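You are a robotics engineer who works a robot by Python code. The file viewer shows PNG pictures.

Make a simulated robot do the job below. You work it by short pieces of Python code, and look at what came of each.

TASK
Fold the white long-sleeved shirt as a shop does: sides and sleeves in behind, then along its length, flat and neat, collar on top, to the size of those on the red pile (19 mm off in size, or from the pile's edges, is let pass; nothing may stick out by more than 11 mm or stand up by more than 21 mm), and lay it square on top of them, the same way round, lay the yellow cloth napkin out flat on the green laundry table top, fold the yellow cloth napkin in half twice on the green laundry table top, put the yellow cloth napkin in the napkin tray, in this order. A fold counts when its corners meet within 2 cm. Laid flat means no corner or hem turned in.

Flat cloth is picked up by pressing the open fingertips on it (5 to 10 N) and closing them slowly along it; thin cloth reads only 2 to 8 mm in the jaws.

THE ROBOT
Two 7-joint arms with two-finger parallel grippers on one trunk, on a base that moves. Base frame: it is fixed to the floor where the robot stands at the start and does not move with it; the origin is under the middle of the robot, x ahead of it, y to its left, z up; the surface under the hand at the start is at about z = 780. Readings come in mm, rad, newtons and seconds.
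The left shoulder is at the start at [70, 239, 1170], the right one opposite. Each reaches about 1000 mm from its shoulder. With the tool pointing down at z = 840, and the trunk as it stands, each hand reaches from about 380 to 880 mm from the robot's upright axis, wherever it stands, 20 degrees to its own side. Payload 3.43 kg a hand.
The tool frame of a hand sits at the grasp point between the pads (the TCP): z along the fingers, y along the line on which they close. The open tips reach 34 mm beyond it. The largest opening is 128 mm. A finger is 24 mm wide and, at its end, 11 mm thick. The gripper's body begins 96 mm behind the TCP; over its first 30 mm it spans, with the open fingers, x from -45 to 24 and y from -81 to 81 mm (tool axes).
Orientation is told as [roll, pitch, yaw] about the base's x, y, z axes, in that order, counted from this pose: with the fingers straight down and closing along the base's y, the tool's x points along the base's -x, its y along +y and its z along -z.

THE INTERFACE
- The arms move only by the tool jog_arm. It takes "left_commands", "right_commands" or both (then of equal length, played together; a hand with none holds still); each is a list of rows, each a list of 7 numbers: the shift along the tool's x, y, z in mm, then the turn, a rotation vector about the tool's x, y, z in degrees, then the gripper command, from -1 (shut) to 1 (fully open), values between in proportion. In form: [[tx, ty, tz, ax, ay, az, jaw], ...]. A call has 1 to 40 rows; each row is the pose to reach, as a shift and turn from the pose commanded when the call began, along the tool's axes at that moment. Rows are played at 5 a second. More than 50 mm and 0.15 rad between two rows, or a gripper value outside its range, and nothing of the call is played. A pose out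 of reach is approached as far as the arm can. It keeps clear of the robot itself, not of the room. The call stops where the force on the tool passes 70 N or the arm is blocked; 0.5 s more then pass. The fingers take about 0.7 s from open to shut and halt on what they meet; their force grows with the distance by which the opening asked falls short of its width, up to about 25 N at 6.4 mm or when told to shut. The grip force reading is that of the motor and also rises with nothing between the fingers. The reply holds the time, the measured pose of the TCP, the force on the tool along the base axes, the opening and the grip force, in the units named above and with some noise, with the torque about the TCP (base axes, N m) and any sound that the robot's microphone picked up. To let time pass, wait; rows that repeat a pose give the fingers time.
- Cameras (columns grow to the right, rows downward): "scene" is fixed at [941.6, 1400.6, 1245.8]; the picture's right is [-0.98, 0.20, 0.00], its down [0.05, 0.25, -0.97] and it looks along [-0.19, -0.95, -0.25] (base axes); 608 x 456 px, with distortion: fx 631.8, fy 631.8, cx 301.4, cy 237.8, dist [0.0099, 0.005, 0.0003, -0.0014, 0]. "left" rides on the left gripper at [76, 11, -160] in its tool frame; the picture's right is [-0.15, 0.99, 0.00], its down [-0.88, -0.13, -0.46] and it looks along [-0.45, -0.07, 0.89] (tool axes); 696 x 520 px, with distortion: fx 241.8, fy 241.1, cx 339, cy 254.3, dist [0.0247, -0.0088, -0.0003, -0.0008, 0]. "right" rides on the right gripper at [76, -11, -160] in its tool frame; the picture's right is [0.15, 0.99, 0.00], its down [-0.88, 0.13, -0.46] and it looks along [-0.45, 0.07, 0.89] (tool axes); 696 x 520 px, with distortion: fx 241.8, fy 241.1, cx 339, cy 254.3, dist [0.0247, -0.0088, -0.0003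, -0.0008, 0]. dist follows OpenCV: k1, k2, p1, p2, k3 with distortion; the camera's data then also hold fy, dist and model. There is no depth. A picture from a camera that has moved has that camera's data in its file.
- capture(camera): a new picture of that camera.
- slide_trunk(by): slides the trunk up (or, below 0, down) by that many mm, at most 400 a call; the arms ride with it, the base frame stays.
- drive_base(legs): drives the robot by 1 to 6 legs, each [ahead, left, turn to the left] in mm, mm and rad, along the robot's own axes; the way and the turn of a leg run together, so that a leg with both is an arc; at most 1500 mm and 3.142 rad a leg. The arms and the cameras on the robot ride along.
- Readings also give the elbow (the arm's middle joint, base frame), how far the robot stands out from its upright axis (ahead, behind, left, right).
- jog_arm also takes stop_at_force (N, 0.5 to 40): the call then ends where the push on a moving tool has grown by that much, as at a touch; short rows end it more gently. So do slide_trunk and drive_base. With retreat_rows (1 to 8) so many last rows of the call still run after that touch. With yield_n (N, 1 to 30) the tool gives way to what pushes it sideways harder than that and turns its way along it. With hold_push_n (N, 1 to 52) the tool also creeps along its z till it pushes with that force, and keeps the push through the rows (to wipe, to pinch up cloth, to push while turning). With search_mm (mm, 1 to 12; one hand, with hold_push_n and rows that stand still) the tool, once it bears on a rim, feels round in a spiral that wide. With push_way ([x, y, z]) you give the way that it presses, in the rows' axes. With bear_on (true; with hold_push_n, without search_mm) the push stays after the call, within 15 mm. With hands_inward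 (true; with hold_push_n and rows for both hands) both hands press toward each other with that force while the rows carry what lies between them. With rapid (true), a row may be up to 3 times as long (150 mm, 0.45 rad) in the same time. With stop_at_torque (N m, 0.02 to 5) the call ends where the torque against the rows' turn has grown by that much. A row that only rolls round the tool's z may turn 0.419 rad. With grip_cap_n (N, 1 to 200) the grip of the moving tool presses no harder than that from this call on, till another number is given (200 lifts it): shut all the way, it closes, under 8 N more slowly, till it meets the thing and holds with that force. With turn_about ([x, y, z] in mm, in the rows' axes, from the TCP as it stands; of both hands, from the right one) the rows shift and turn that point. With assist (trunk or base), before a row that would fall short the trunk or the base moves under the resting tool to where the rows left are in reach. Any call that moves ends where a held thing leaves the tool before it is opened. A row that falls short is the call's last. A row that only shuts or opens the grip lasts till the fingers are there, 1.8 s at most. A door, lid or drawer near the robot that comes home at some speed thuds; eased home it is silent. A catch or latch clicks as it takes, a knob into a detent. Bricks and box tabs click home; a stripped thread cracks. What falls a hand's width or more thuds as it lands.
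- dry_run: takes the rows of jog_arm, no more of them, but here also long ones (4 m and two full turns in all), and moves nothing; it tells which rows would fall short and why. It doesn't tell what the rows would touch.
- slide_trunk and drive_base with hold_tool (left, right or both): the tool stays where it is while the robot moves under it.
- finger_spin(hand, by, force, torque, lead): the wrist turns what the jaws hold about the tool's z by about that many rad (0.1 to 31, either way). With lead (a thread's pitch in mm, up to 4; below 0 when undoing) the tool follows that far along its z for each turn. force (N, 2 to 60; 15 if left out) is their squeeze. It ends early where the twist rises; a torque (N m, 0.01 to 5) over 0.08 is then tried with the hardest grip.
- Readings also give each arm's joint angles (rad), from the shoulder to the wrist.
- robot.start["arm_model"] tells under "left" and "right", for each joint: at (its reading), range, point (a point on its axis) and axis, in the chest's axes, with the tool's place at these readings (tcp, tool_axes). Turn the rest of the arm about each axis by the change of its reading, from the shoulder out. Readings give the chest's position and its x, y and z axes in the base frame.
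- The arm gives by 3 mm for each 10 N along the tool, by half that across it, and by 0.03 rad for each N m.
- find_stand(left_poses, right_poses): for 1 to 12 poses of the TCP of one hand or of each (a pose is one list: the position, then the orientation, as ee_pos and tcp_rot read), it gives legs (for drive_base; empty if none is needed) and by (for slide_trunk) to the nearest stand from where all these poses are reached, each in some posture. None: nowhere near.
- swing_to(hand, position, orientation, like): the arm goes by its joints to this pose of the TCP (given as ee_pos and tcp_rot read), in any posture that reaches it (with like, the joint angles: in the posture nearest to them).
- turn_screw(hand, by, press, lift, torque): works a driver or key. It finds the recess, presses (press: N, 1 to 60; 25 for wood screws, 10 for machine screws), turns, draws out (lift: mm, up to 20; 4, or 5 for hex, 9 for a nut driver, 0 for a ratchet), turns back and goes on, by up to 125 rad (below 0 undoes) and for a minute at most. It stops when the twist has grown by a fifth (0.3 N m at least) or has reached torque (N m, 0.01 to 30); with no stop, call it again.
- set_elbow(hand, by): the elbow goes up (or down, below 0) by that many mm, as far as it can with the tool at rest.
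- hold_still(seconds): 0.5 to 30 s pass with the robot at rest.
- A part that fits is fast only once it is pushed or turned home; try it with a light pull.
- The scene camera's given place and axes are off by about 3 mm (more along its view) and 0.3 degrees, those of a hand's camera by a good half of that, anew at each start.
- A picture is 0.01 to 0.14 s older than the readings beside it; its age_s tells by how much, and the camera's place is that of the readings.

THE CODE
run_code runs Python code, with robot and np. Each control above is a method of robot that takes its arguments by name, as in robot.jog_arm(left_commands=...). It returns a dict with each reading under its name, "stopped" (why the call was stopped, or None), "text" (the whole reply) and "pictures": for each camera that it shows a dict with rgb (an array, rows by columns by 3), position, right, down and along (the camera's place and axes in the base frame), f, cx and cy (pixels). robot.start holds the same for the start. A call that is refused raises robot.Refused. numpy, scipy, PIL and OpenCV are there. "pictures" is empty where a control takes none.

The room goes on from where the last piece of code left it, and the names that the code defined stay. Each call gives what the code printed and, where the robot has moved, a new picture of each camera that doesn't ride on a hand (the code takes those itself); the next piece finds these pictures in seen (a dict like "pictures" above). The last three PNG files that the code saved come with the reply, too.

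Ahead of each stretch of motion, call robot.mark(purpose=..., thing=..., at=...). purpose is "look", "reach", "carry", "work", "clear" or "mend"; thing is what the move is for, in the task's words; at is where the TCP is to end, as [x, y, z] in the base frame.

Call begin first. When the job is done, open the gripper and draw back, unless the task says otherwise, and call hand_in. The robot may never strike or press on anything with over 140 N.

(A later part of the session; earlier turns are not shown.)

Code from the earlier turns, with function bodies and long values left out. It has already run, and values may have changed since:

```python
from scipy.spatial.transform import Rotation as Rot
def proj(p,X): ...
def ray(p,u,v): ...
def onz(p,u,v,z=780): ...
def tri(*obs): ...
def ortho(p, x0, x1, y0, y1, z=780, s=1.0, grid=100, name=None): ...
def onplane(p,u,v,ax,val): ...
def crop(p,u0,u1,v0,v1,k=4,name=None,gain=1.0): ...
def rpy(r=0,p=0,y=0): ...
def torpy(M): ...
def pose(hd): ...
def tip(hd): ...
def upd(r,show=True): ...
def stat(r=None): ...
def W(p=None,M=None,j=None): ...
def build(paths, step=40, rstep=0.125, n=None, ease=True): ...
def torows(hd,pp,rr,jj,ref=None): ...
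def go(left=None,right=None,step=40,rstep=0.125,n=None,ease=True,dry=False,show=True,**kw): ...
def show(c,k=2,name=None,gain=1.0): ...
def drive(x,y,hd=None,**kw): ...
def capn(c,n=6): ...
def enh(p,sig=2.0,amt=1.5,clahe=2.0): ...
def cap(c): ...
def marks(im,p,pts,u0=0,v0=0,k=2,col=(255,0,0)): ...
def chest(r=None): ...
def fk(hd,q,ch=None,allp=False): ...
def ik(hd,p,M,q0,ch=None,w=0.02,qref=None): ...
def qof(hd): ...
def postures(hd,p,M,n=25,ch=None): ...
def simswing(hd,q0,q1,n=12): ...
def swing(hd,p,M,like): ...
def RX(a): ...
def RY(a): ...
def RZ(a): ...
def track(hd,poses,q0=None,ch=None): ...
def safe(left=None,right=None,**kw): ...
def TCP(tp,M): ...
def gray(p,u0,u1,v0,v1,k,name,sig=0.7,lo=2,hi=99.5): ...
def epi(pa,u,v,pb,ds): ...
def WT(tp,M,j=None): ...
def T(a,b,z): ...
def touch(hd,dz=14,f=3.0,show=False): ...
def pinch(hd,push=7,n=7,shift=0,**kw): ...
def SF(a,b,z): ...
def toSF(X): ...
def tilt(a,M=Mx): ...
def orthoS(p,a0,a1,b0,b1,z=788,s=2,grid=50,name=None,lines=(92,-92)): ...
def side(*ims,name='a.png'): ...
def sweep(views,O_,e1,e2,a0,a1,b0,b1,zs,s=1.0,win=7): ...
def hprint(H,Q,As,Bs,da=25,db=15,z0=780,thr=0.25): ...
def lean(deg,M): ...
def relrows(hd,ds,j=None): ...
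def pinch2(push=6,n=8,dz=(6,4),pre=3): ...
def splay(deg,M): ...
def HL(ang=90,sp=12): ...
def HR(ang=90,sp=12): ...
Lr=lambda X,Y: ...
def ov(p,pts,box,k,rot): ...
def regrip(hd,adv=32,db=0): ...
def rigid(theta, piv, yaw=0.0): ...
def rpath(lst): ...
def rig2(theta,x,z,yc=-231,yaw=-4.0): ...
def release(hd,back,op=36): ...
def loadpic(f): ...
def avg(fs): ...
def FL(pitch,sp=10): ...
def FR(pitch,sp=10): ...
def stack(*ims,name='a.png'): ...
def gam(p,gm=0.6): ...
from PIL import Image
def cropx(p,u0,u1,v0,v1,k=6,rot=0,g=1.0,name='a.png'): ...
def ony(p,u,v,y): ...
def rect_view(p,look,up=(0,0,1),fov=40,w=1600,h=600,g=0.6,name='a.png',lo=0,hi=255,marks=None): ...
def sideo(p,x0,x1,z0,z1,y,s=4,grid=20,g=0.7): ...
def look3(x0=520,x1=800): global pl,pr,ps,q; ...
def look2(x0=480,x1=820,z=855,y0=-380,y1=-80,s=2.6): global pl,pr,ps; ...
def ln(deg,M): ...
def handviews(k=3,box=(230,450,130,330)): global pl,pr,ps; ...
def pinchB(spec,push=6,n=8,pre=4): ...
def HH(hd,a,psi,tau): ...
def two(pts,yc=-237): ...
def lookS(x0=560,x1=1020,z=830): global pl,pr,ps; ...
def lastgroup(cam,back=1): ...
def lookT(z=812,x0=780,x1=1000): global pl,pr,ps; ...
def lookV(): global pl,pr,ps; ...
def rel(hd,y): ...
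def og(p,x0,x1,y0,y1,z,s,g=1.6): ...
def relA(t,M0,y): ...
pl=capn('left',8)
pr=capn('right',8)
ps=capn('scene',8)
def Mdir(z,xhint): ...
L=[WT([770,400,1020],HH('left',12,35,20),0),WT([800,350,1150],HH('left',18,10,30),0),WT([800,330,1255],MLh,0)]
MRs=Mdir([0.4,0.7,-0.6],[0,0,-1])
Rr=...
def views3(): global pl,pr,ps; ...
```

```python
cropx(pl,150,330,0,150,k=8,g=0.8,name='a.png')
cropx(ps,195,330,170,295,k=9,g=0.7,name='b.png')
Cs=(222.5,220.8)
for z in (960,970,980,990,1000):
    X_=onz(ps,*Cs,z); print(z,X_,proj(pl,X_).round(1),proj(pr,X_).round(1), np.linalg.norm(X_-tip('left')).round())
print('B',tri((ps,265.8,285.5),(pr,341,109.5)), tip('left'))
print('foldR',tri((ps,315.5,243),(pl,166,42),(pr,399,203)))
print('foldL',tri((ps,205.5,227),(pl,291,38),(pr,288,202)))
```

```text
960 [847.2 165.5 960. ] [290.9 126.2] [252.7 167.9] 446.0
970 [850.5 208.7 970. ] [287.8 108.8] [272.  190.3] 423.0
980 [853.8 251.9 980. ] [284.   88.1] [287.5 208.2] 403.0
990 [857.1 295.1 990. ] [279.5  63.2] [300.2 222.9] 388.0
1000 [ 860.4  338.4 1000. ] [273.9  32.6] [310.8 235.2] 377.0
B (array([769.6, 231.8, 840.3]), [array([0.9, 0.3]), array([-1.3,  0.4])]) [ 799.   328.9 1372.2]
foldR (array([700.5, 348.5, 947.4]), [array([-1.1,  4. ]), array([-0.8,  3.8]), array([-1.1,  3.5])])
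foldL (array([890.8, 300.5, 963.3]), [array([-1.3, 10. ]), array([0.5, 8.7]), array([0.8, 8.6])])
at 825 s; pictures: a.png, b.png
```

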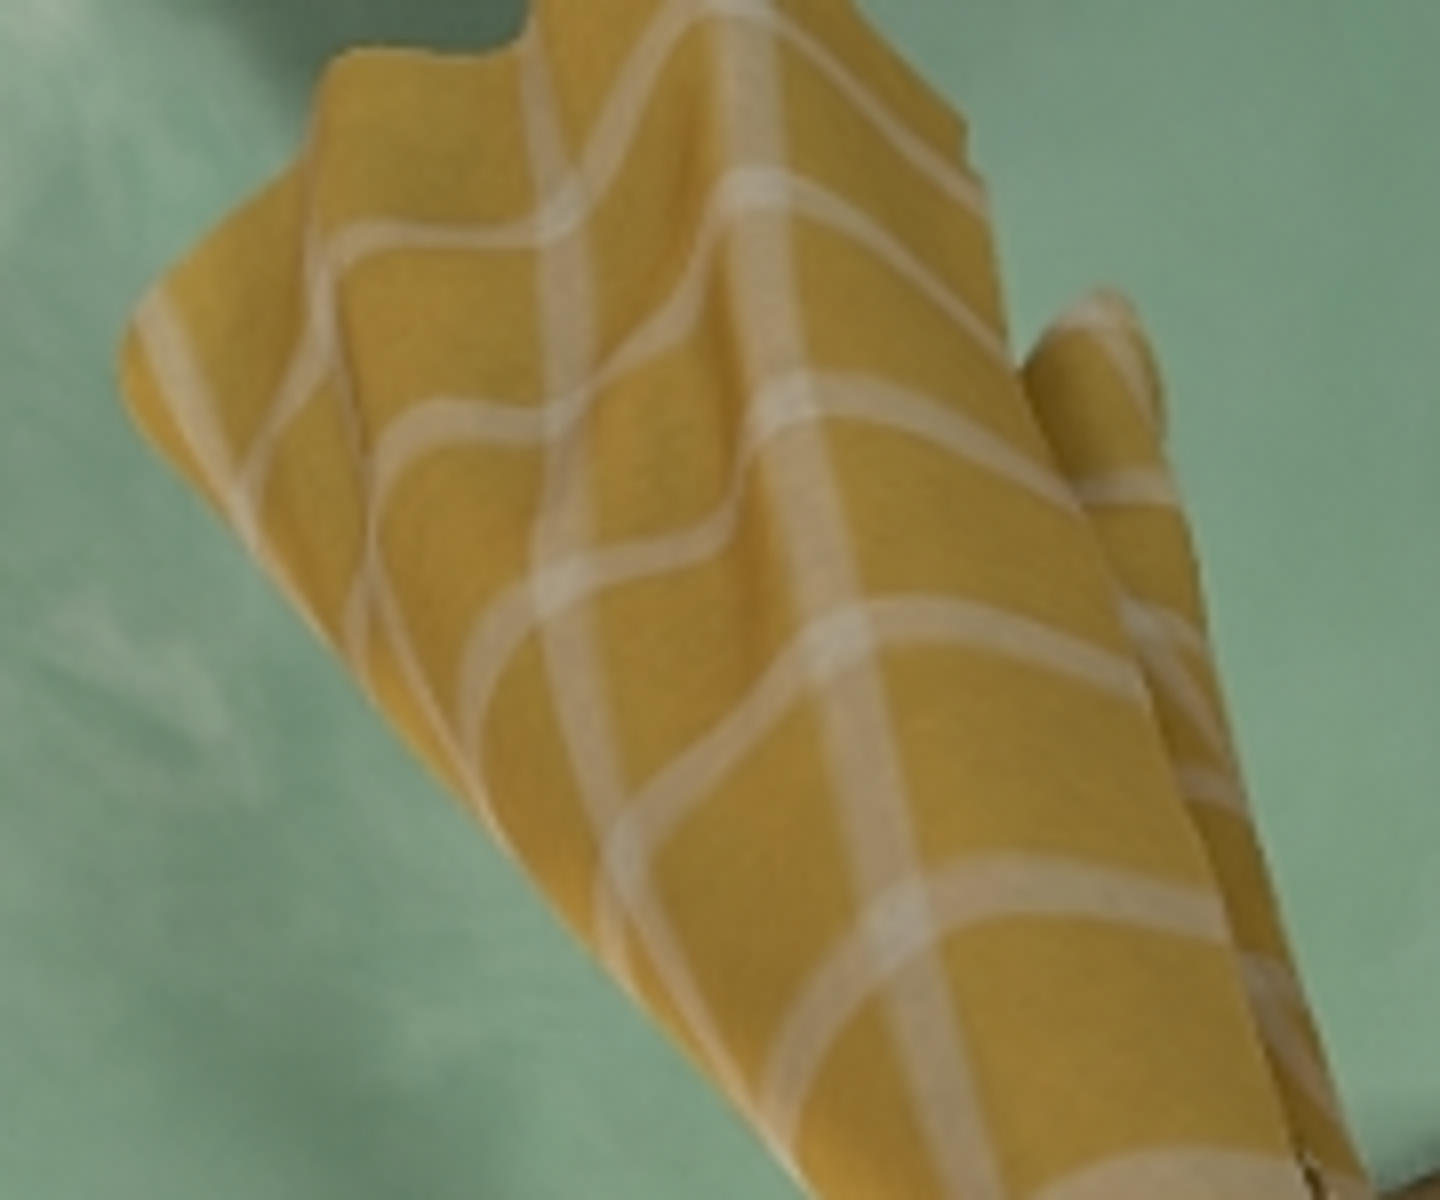

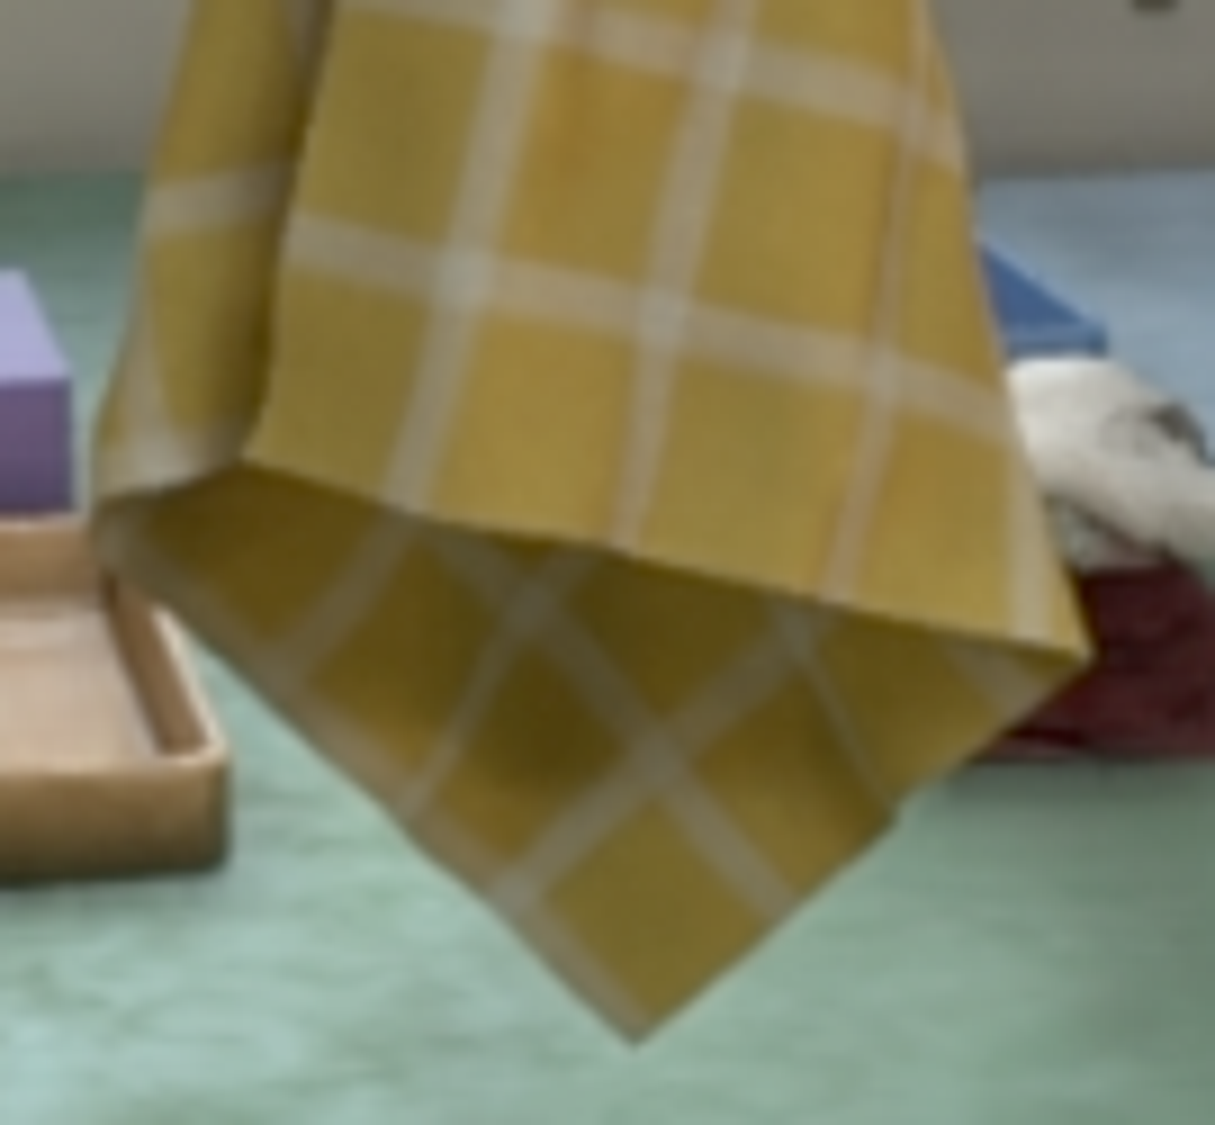

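```python
def ML_(yaw,a=15,tau=10): return ln(a,Rot.from_euler('x',-tau,degrees=True).as_matrix()@rpy(0,0,yaw))
for yw in (-180,-195,-205):
    r=go(left=[WT([790,335,1372],ML_((yw-90)/2,18,22),0),WT([780,340,1372],ML_(yw),0)],dry=True,step=30)
```

```text
dry 14 every row is in reach
dry 16 every row is in reach
dry 18 every row is in reach
at 825 s; pictures: scene
```

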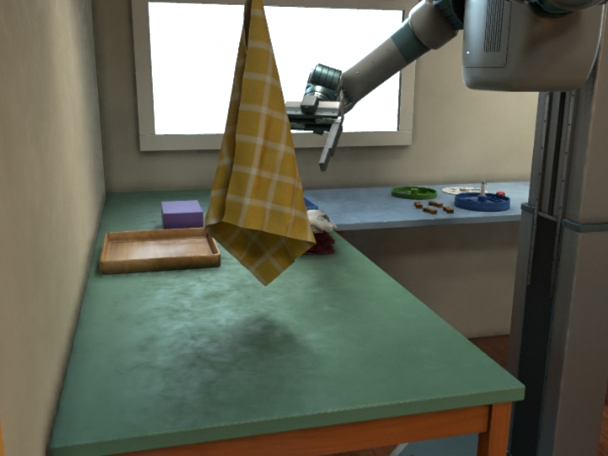

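```python
robot.mark(purpose='work',thing='yellow cloth napkin',at=[771,346,1404])
def MRh(head,pitch): 
    h,p_=np.radians(head),np.radians(pitch); return Mdir([np.cos(h)*np.cos(p_),np.sin(h)*np.cos(p_),-np.sin(p_)],[0,0,-1])
r=safe(left=[WT([790,335,1372],ML_(-145,18,22),0),WT([780,340,1372],ML_(-200),0)],right=[WT([720,135,1035],MRh(65,32),90),WT([740,135,1020],MRh(70,27),70)],step=30,rstep=0.1)
upd(robot.hold_still(seconds=2),False)
views3()
cropx(ps,170,370,0,330,k=4,g=0.75,name='c.png')
```

```text
dry 21 every row is in reach
t 830.9 stopped: None base [171.2, 137.0, -0.004] chestz 1410.3
  left [771.7, 345.0, 1405.2] [4.1, 17.7, 159.3] F [-0.7, -0.1, 0.4] open 1.6 gf 9.1 elb [567.5, 652.1, 1468.7]
  right [727.9, 106.9, 1036.0] [0.1, -63.1, 70.0] F [-0.1, -0.6, 0.5] open 70.1 gf 0.0 elb [492.9, -383.3, 1208.2]
  > left joints allow a turn about the tool's z of: [0.524, -5.411]
  > right joints allow a turn about the tool's z of: [4.014, -5.585]
at 835 s; pictures: scene, a.png, b.png, c.png
```

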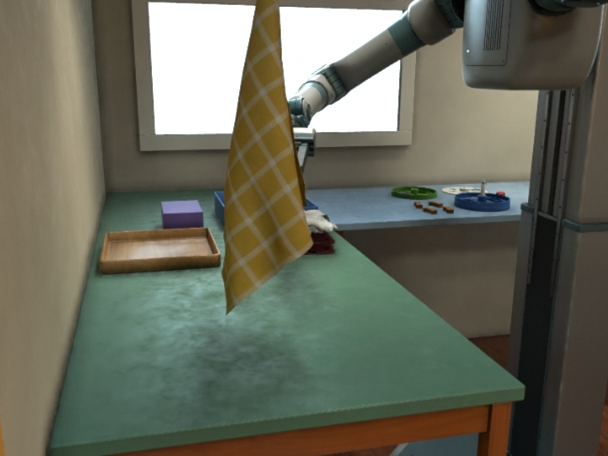

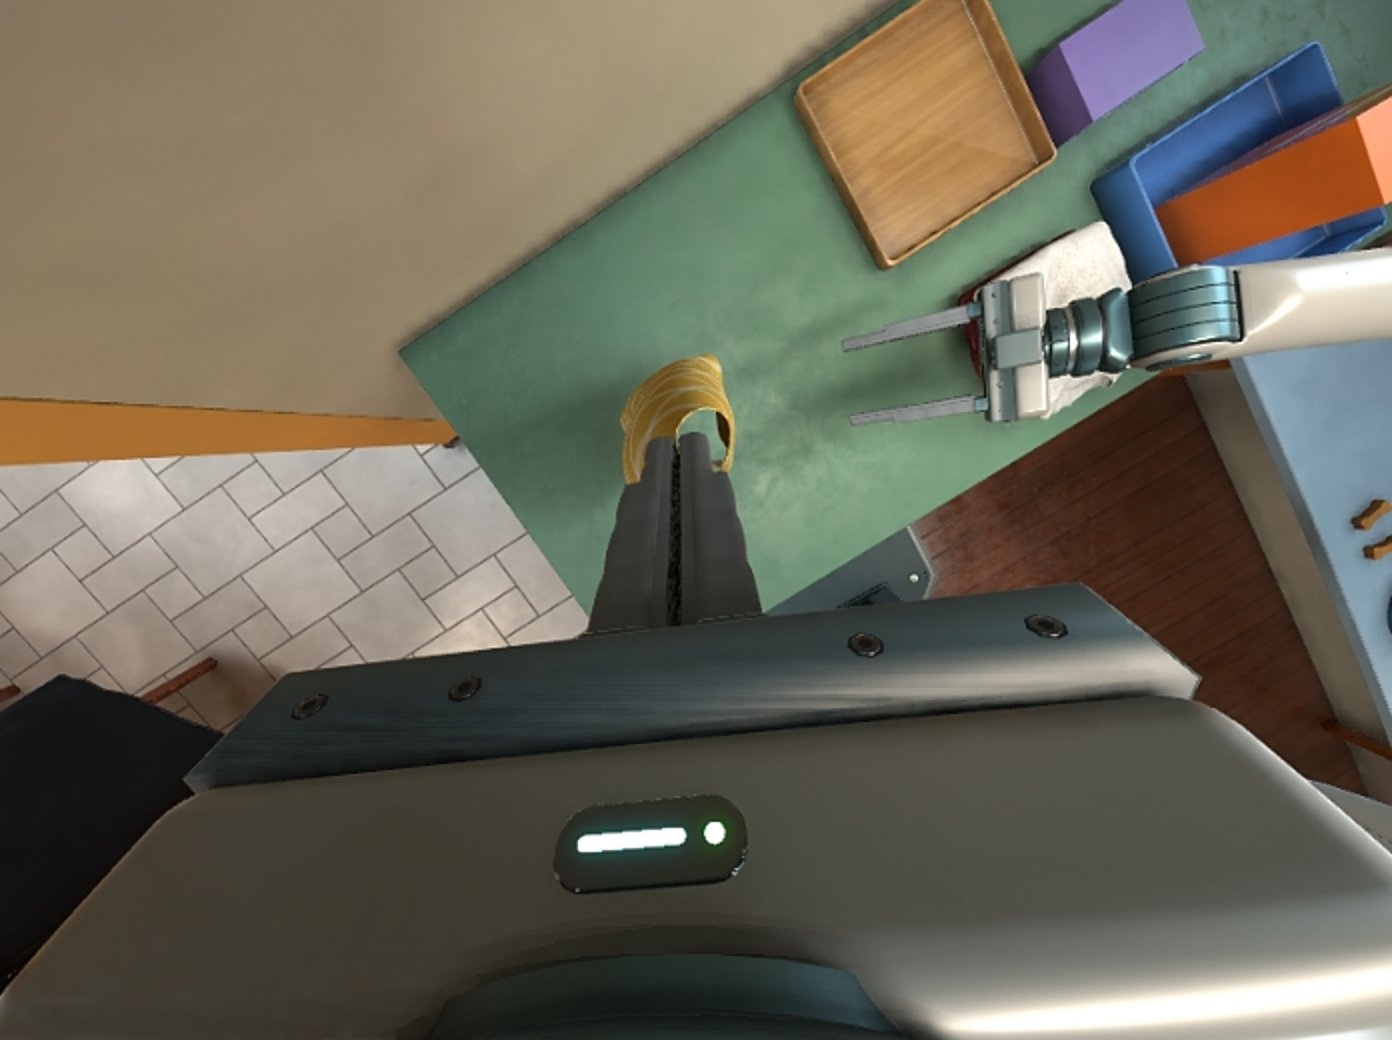

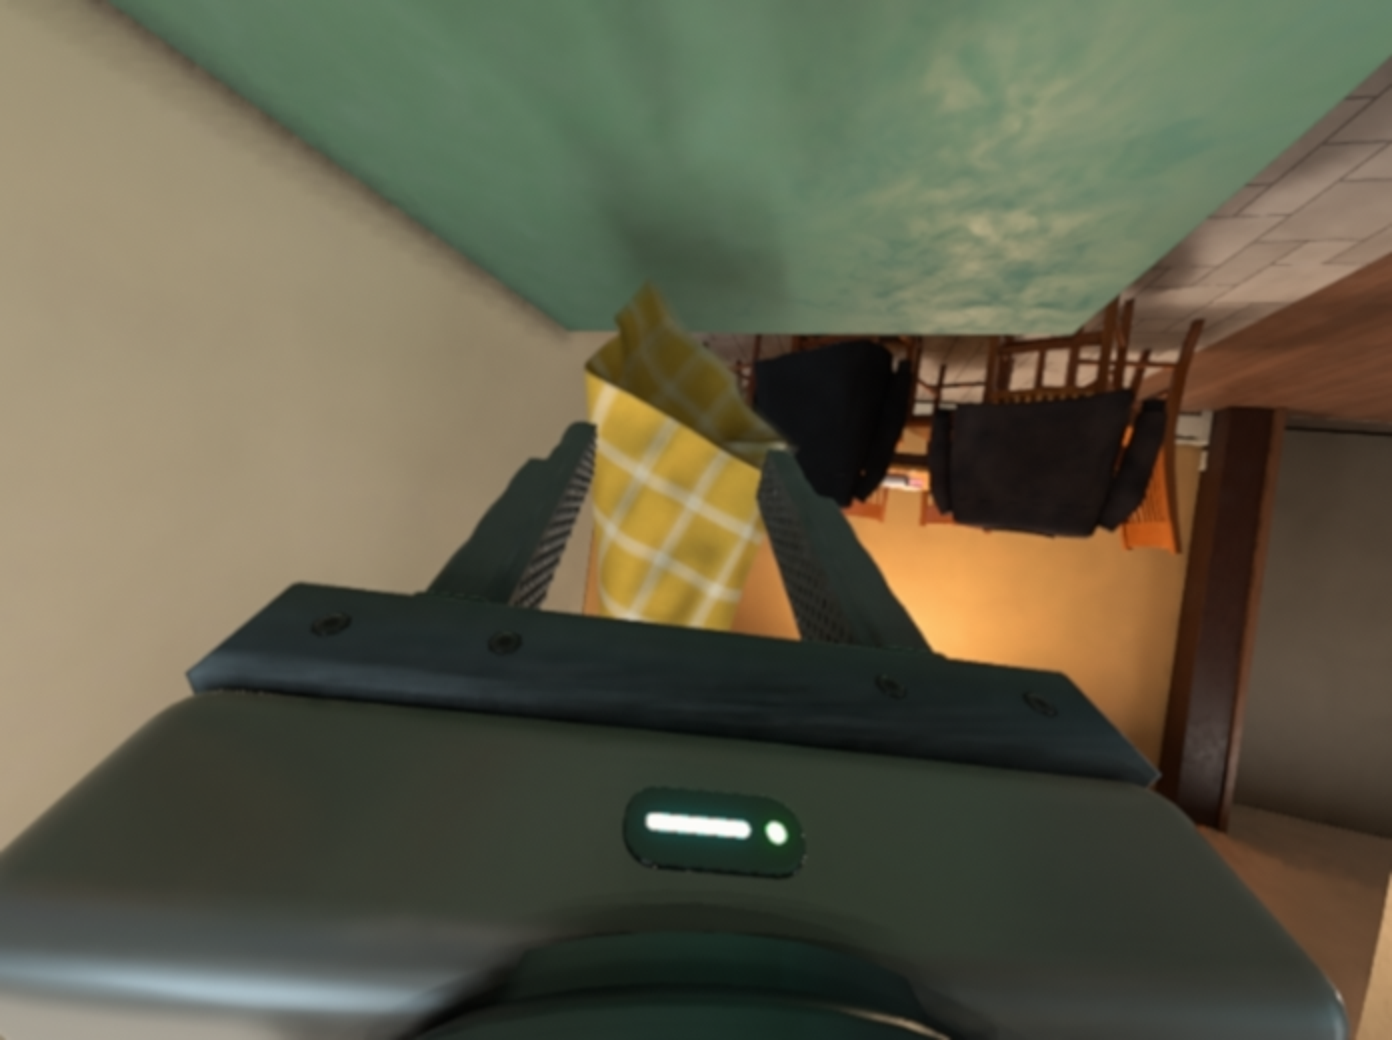

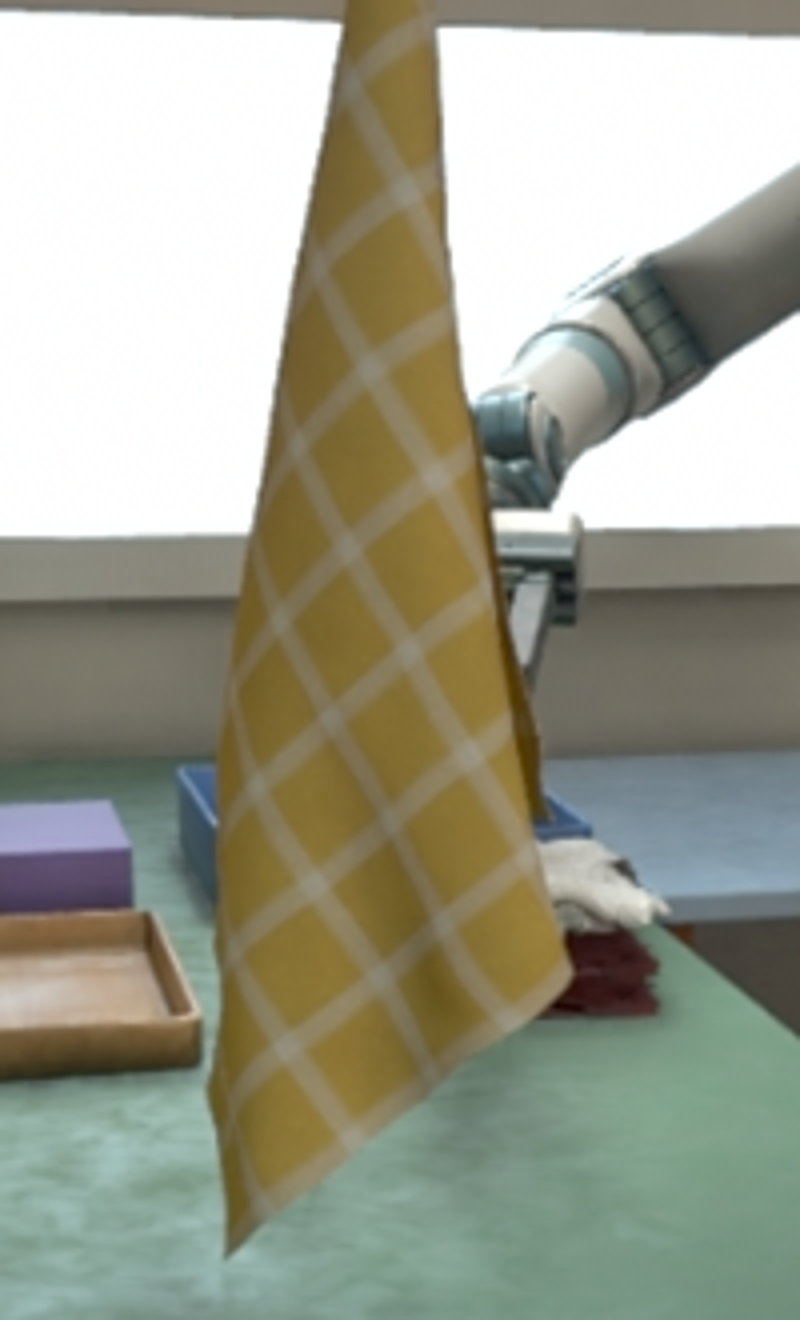

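```python
views3()
cropx(pl,295,385,165,265,k=10,g=0.8,name='a.png')
cropx(pr,280,420,130,320,k=6,g=0.8,name='b.png')
cropx(ps,260,340,140,260,k=9,g=0.7,name='c.png')
```

```text
at 835 s; pictures: a.png, b.png, c.png
```

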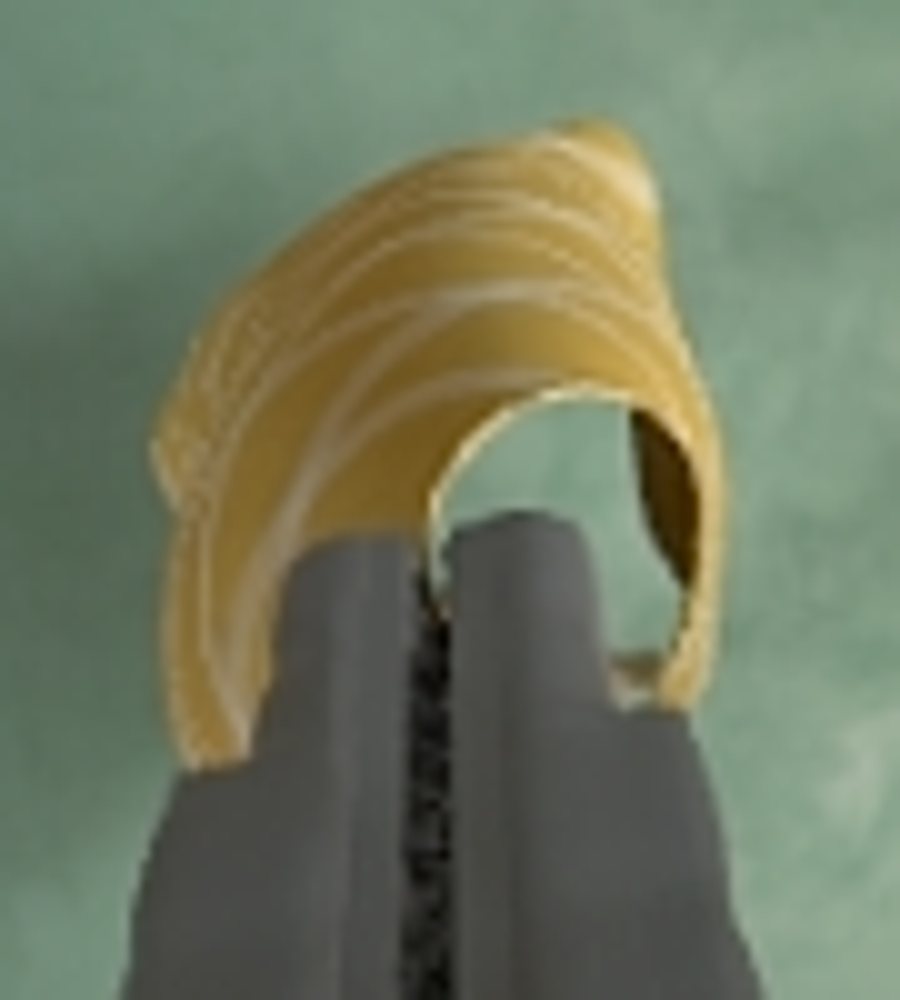

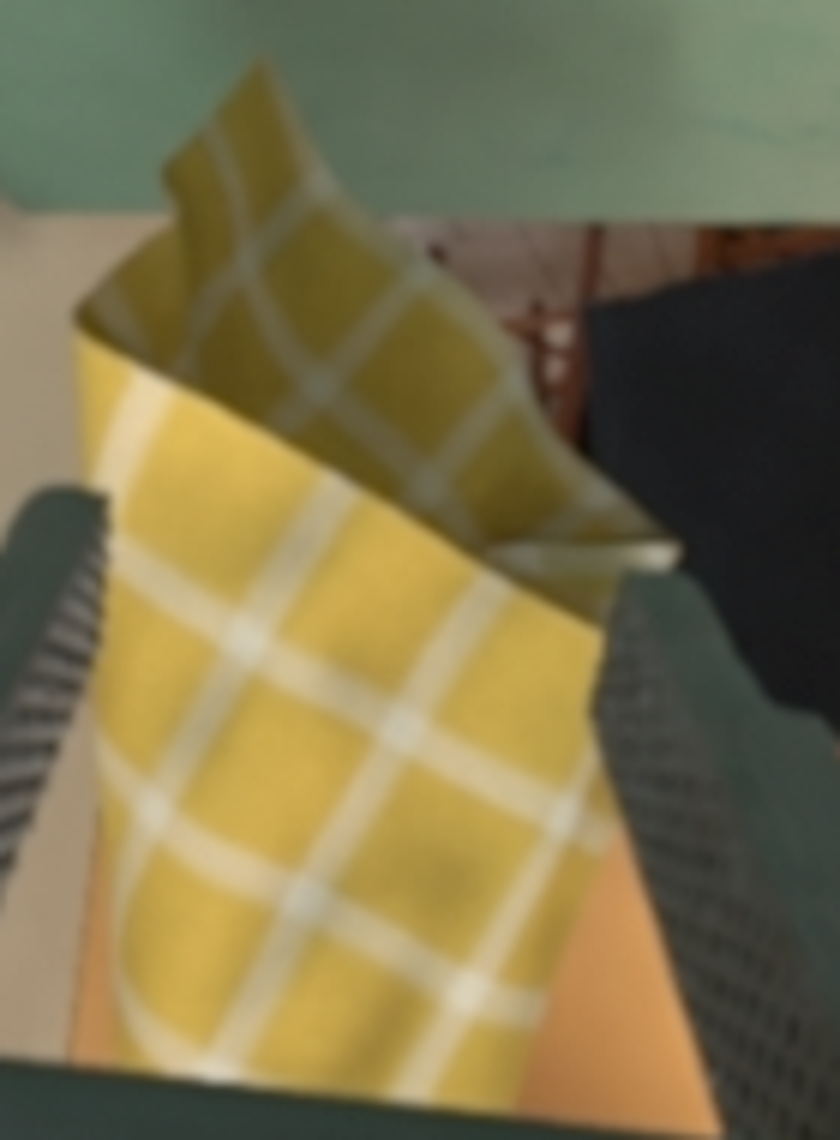

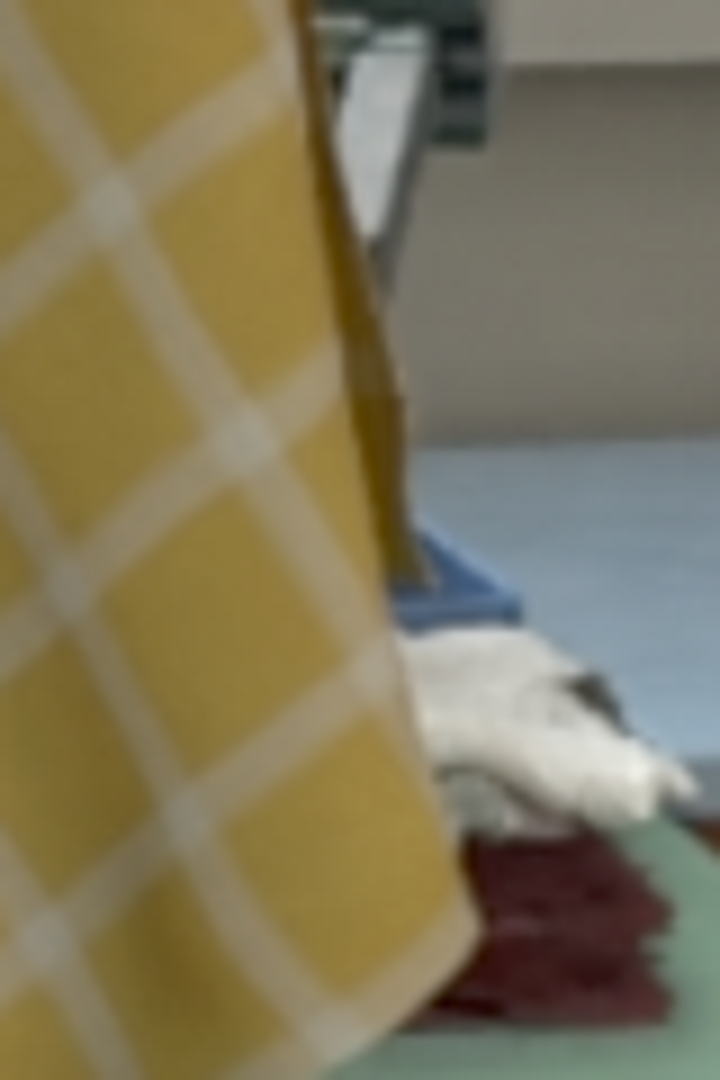

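```python
for z in (990,1000,1010,1020):
    X_=onz(ps,308.6,205,z); print(z,X_,proj(pl,X_).round(1),proj(pr,X_).round(1), np.linalg.norm(X_-tip('left')).round())
robot.mark(purpose='reach',thing='yellow cloth napkin',at=[680,150,1035])
r=safe(left=[WT([780,340,1372],ML_(-130),0)],right=[WT([705,160,1015],MRh(50,27),90)],step=30,rstep=0.08)
upd(robot.hold_still(seconds=2),False)
views3()
cropx(ps,170,370,0,330,k=4,g=0.75,name='c.png')
```

```text
990 [676.5 188.9 990. ] [410.1 226.8] [415.7 214. ] 424.0
1000 [ 686.9  236.3 1000. ] [392.  233.1] [404.4 229.4] 398.0
1010 [ 697.3  283.6 1010. ] [373.4 239.6] [396.3 240.3] 376.0
1020 [ 707.6  331.  1020. ] [354.3 246.3] [390.4 248.5] 360.0
dry 17 every row is in reach
t 838.4 stopped: None base [171.2, 137.0, -0.004] chestz 1412.5
  left [770.5, 346.4, 1404.7] [17.5, 2.1, -131.1] F [0.3, -0.6, -0.5] open 1.6 gf 8.9 elb [561.4, 649.7, 1481.0]
  right [687.6, 138.2, 1031.5] [-0.1, -62.9, 50.2] F [0.5, -0.4, -0.6] open 89.2 gf 0.1 elb [395.4, -317.7, 1075.8]
  > left joints allow a turn about the tool's z of: [1.745, -4.189]
  > right joints allow a turn about the tool's z of: [2.793, -5.061]
at 843 s; pictures: scene, a.png, b.png, c.png
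```

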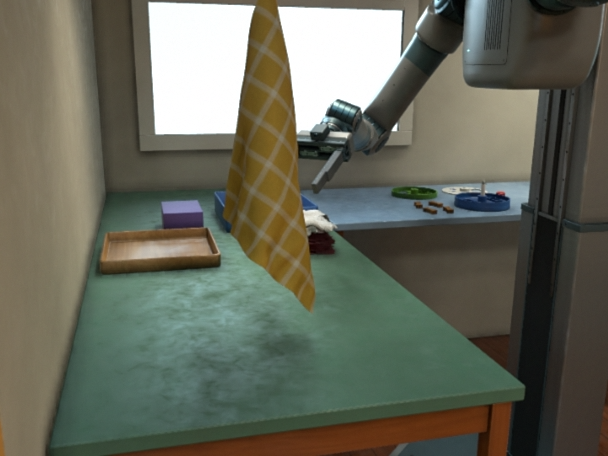

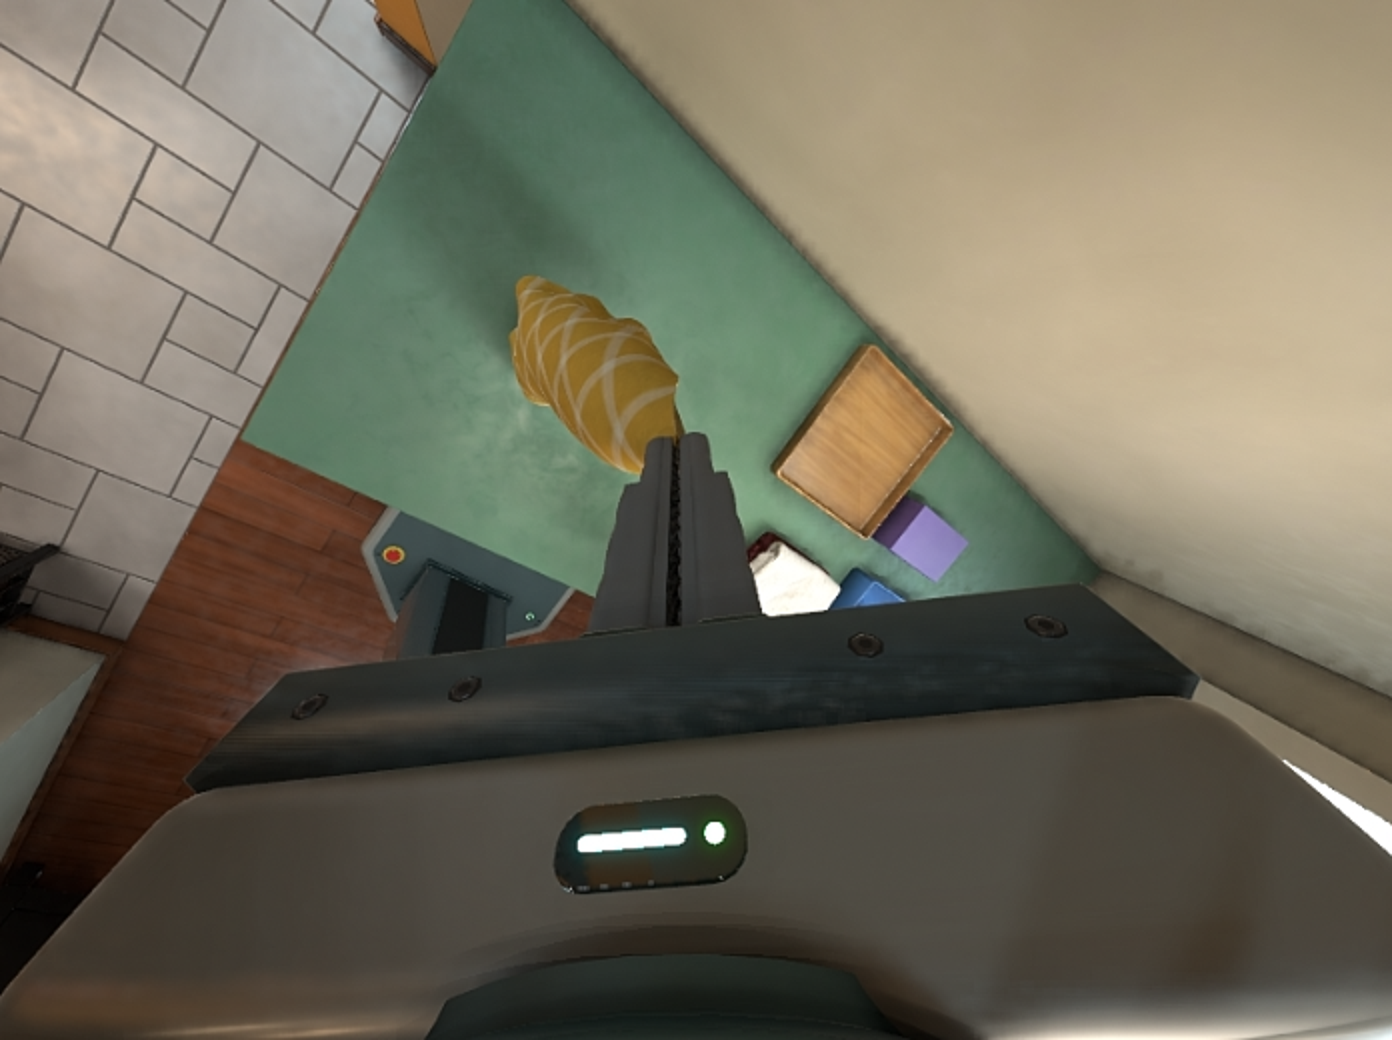

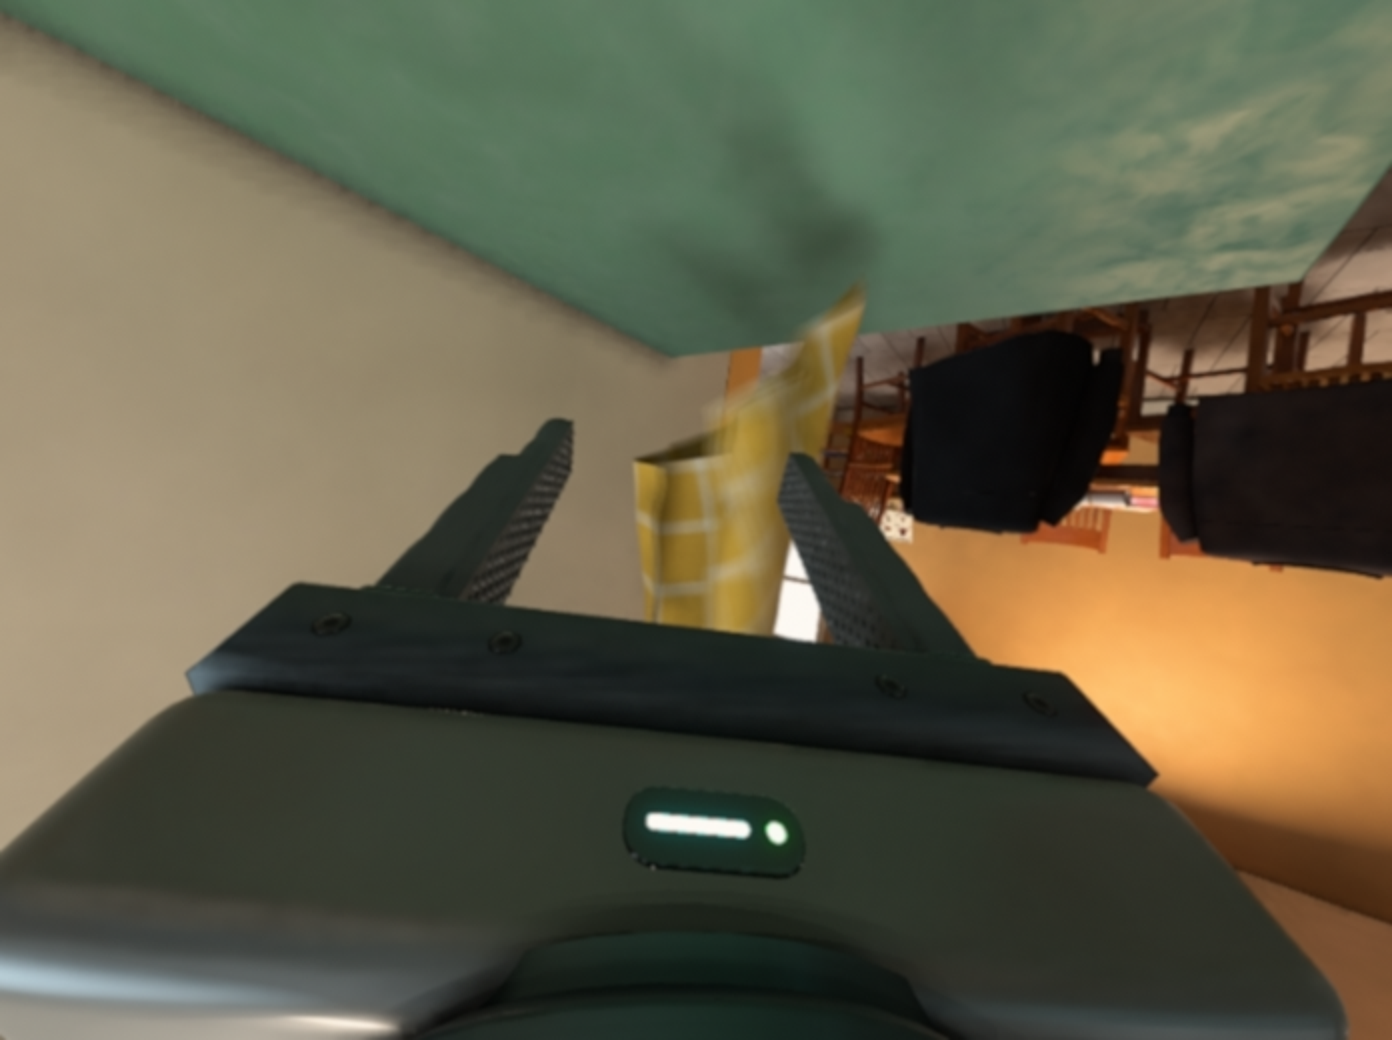

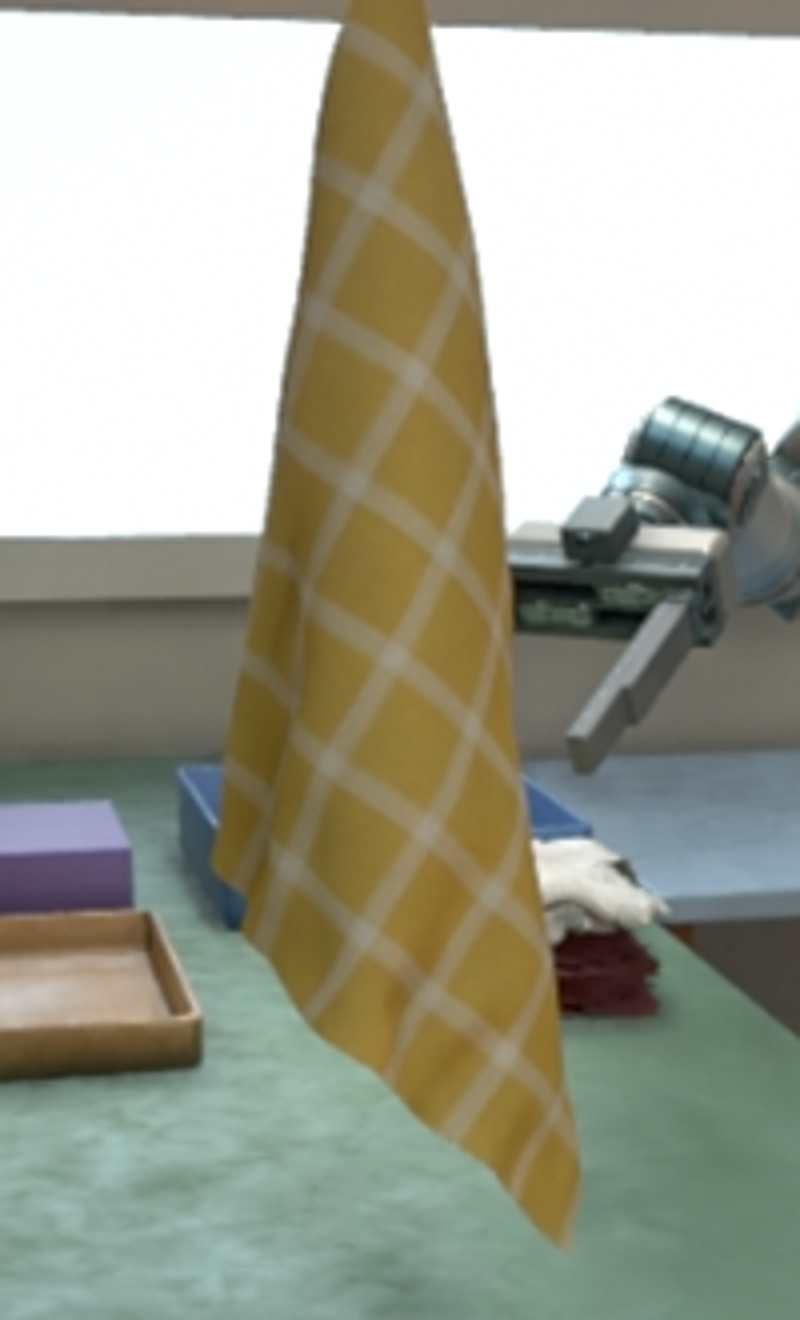

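```python
views3()
cropx(pl,240,370,120,260,k=8,g=0.8,name='a.png')
cropx(pr,270,460,120,330,k=5,g=0.8,name='b.png')
cropx(ps,200,340,120,320,k=5,g=0.7,name='c.png')
```

```text
at 843 s; pictures: a.png, b.png, c.png
```

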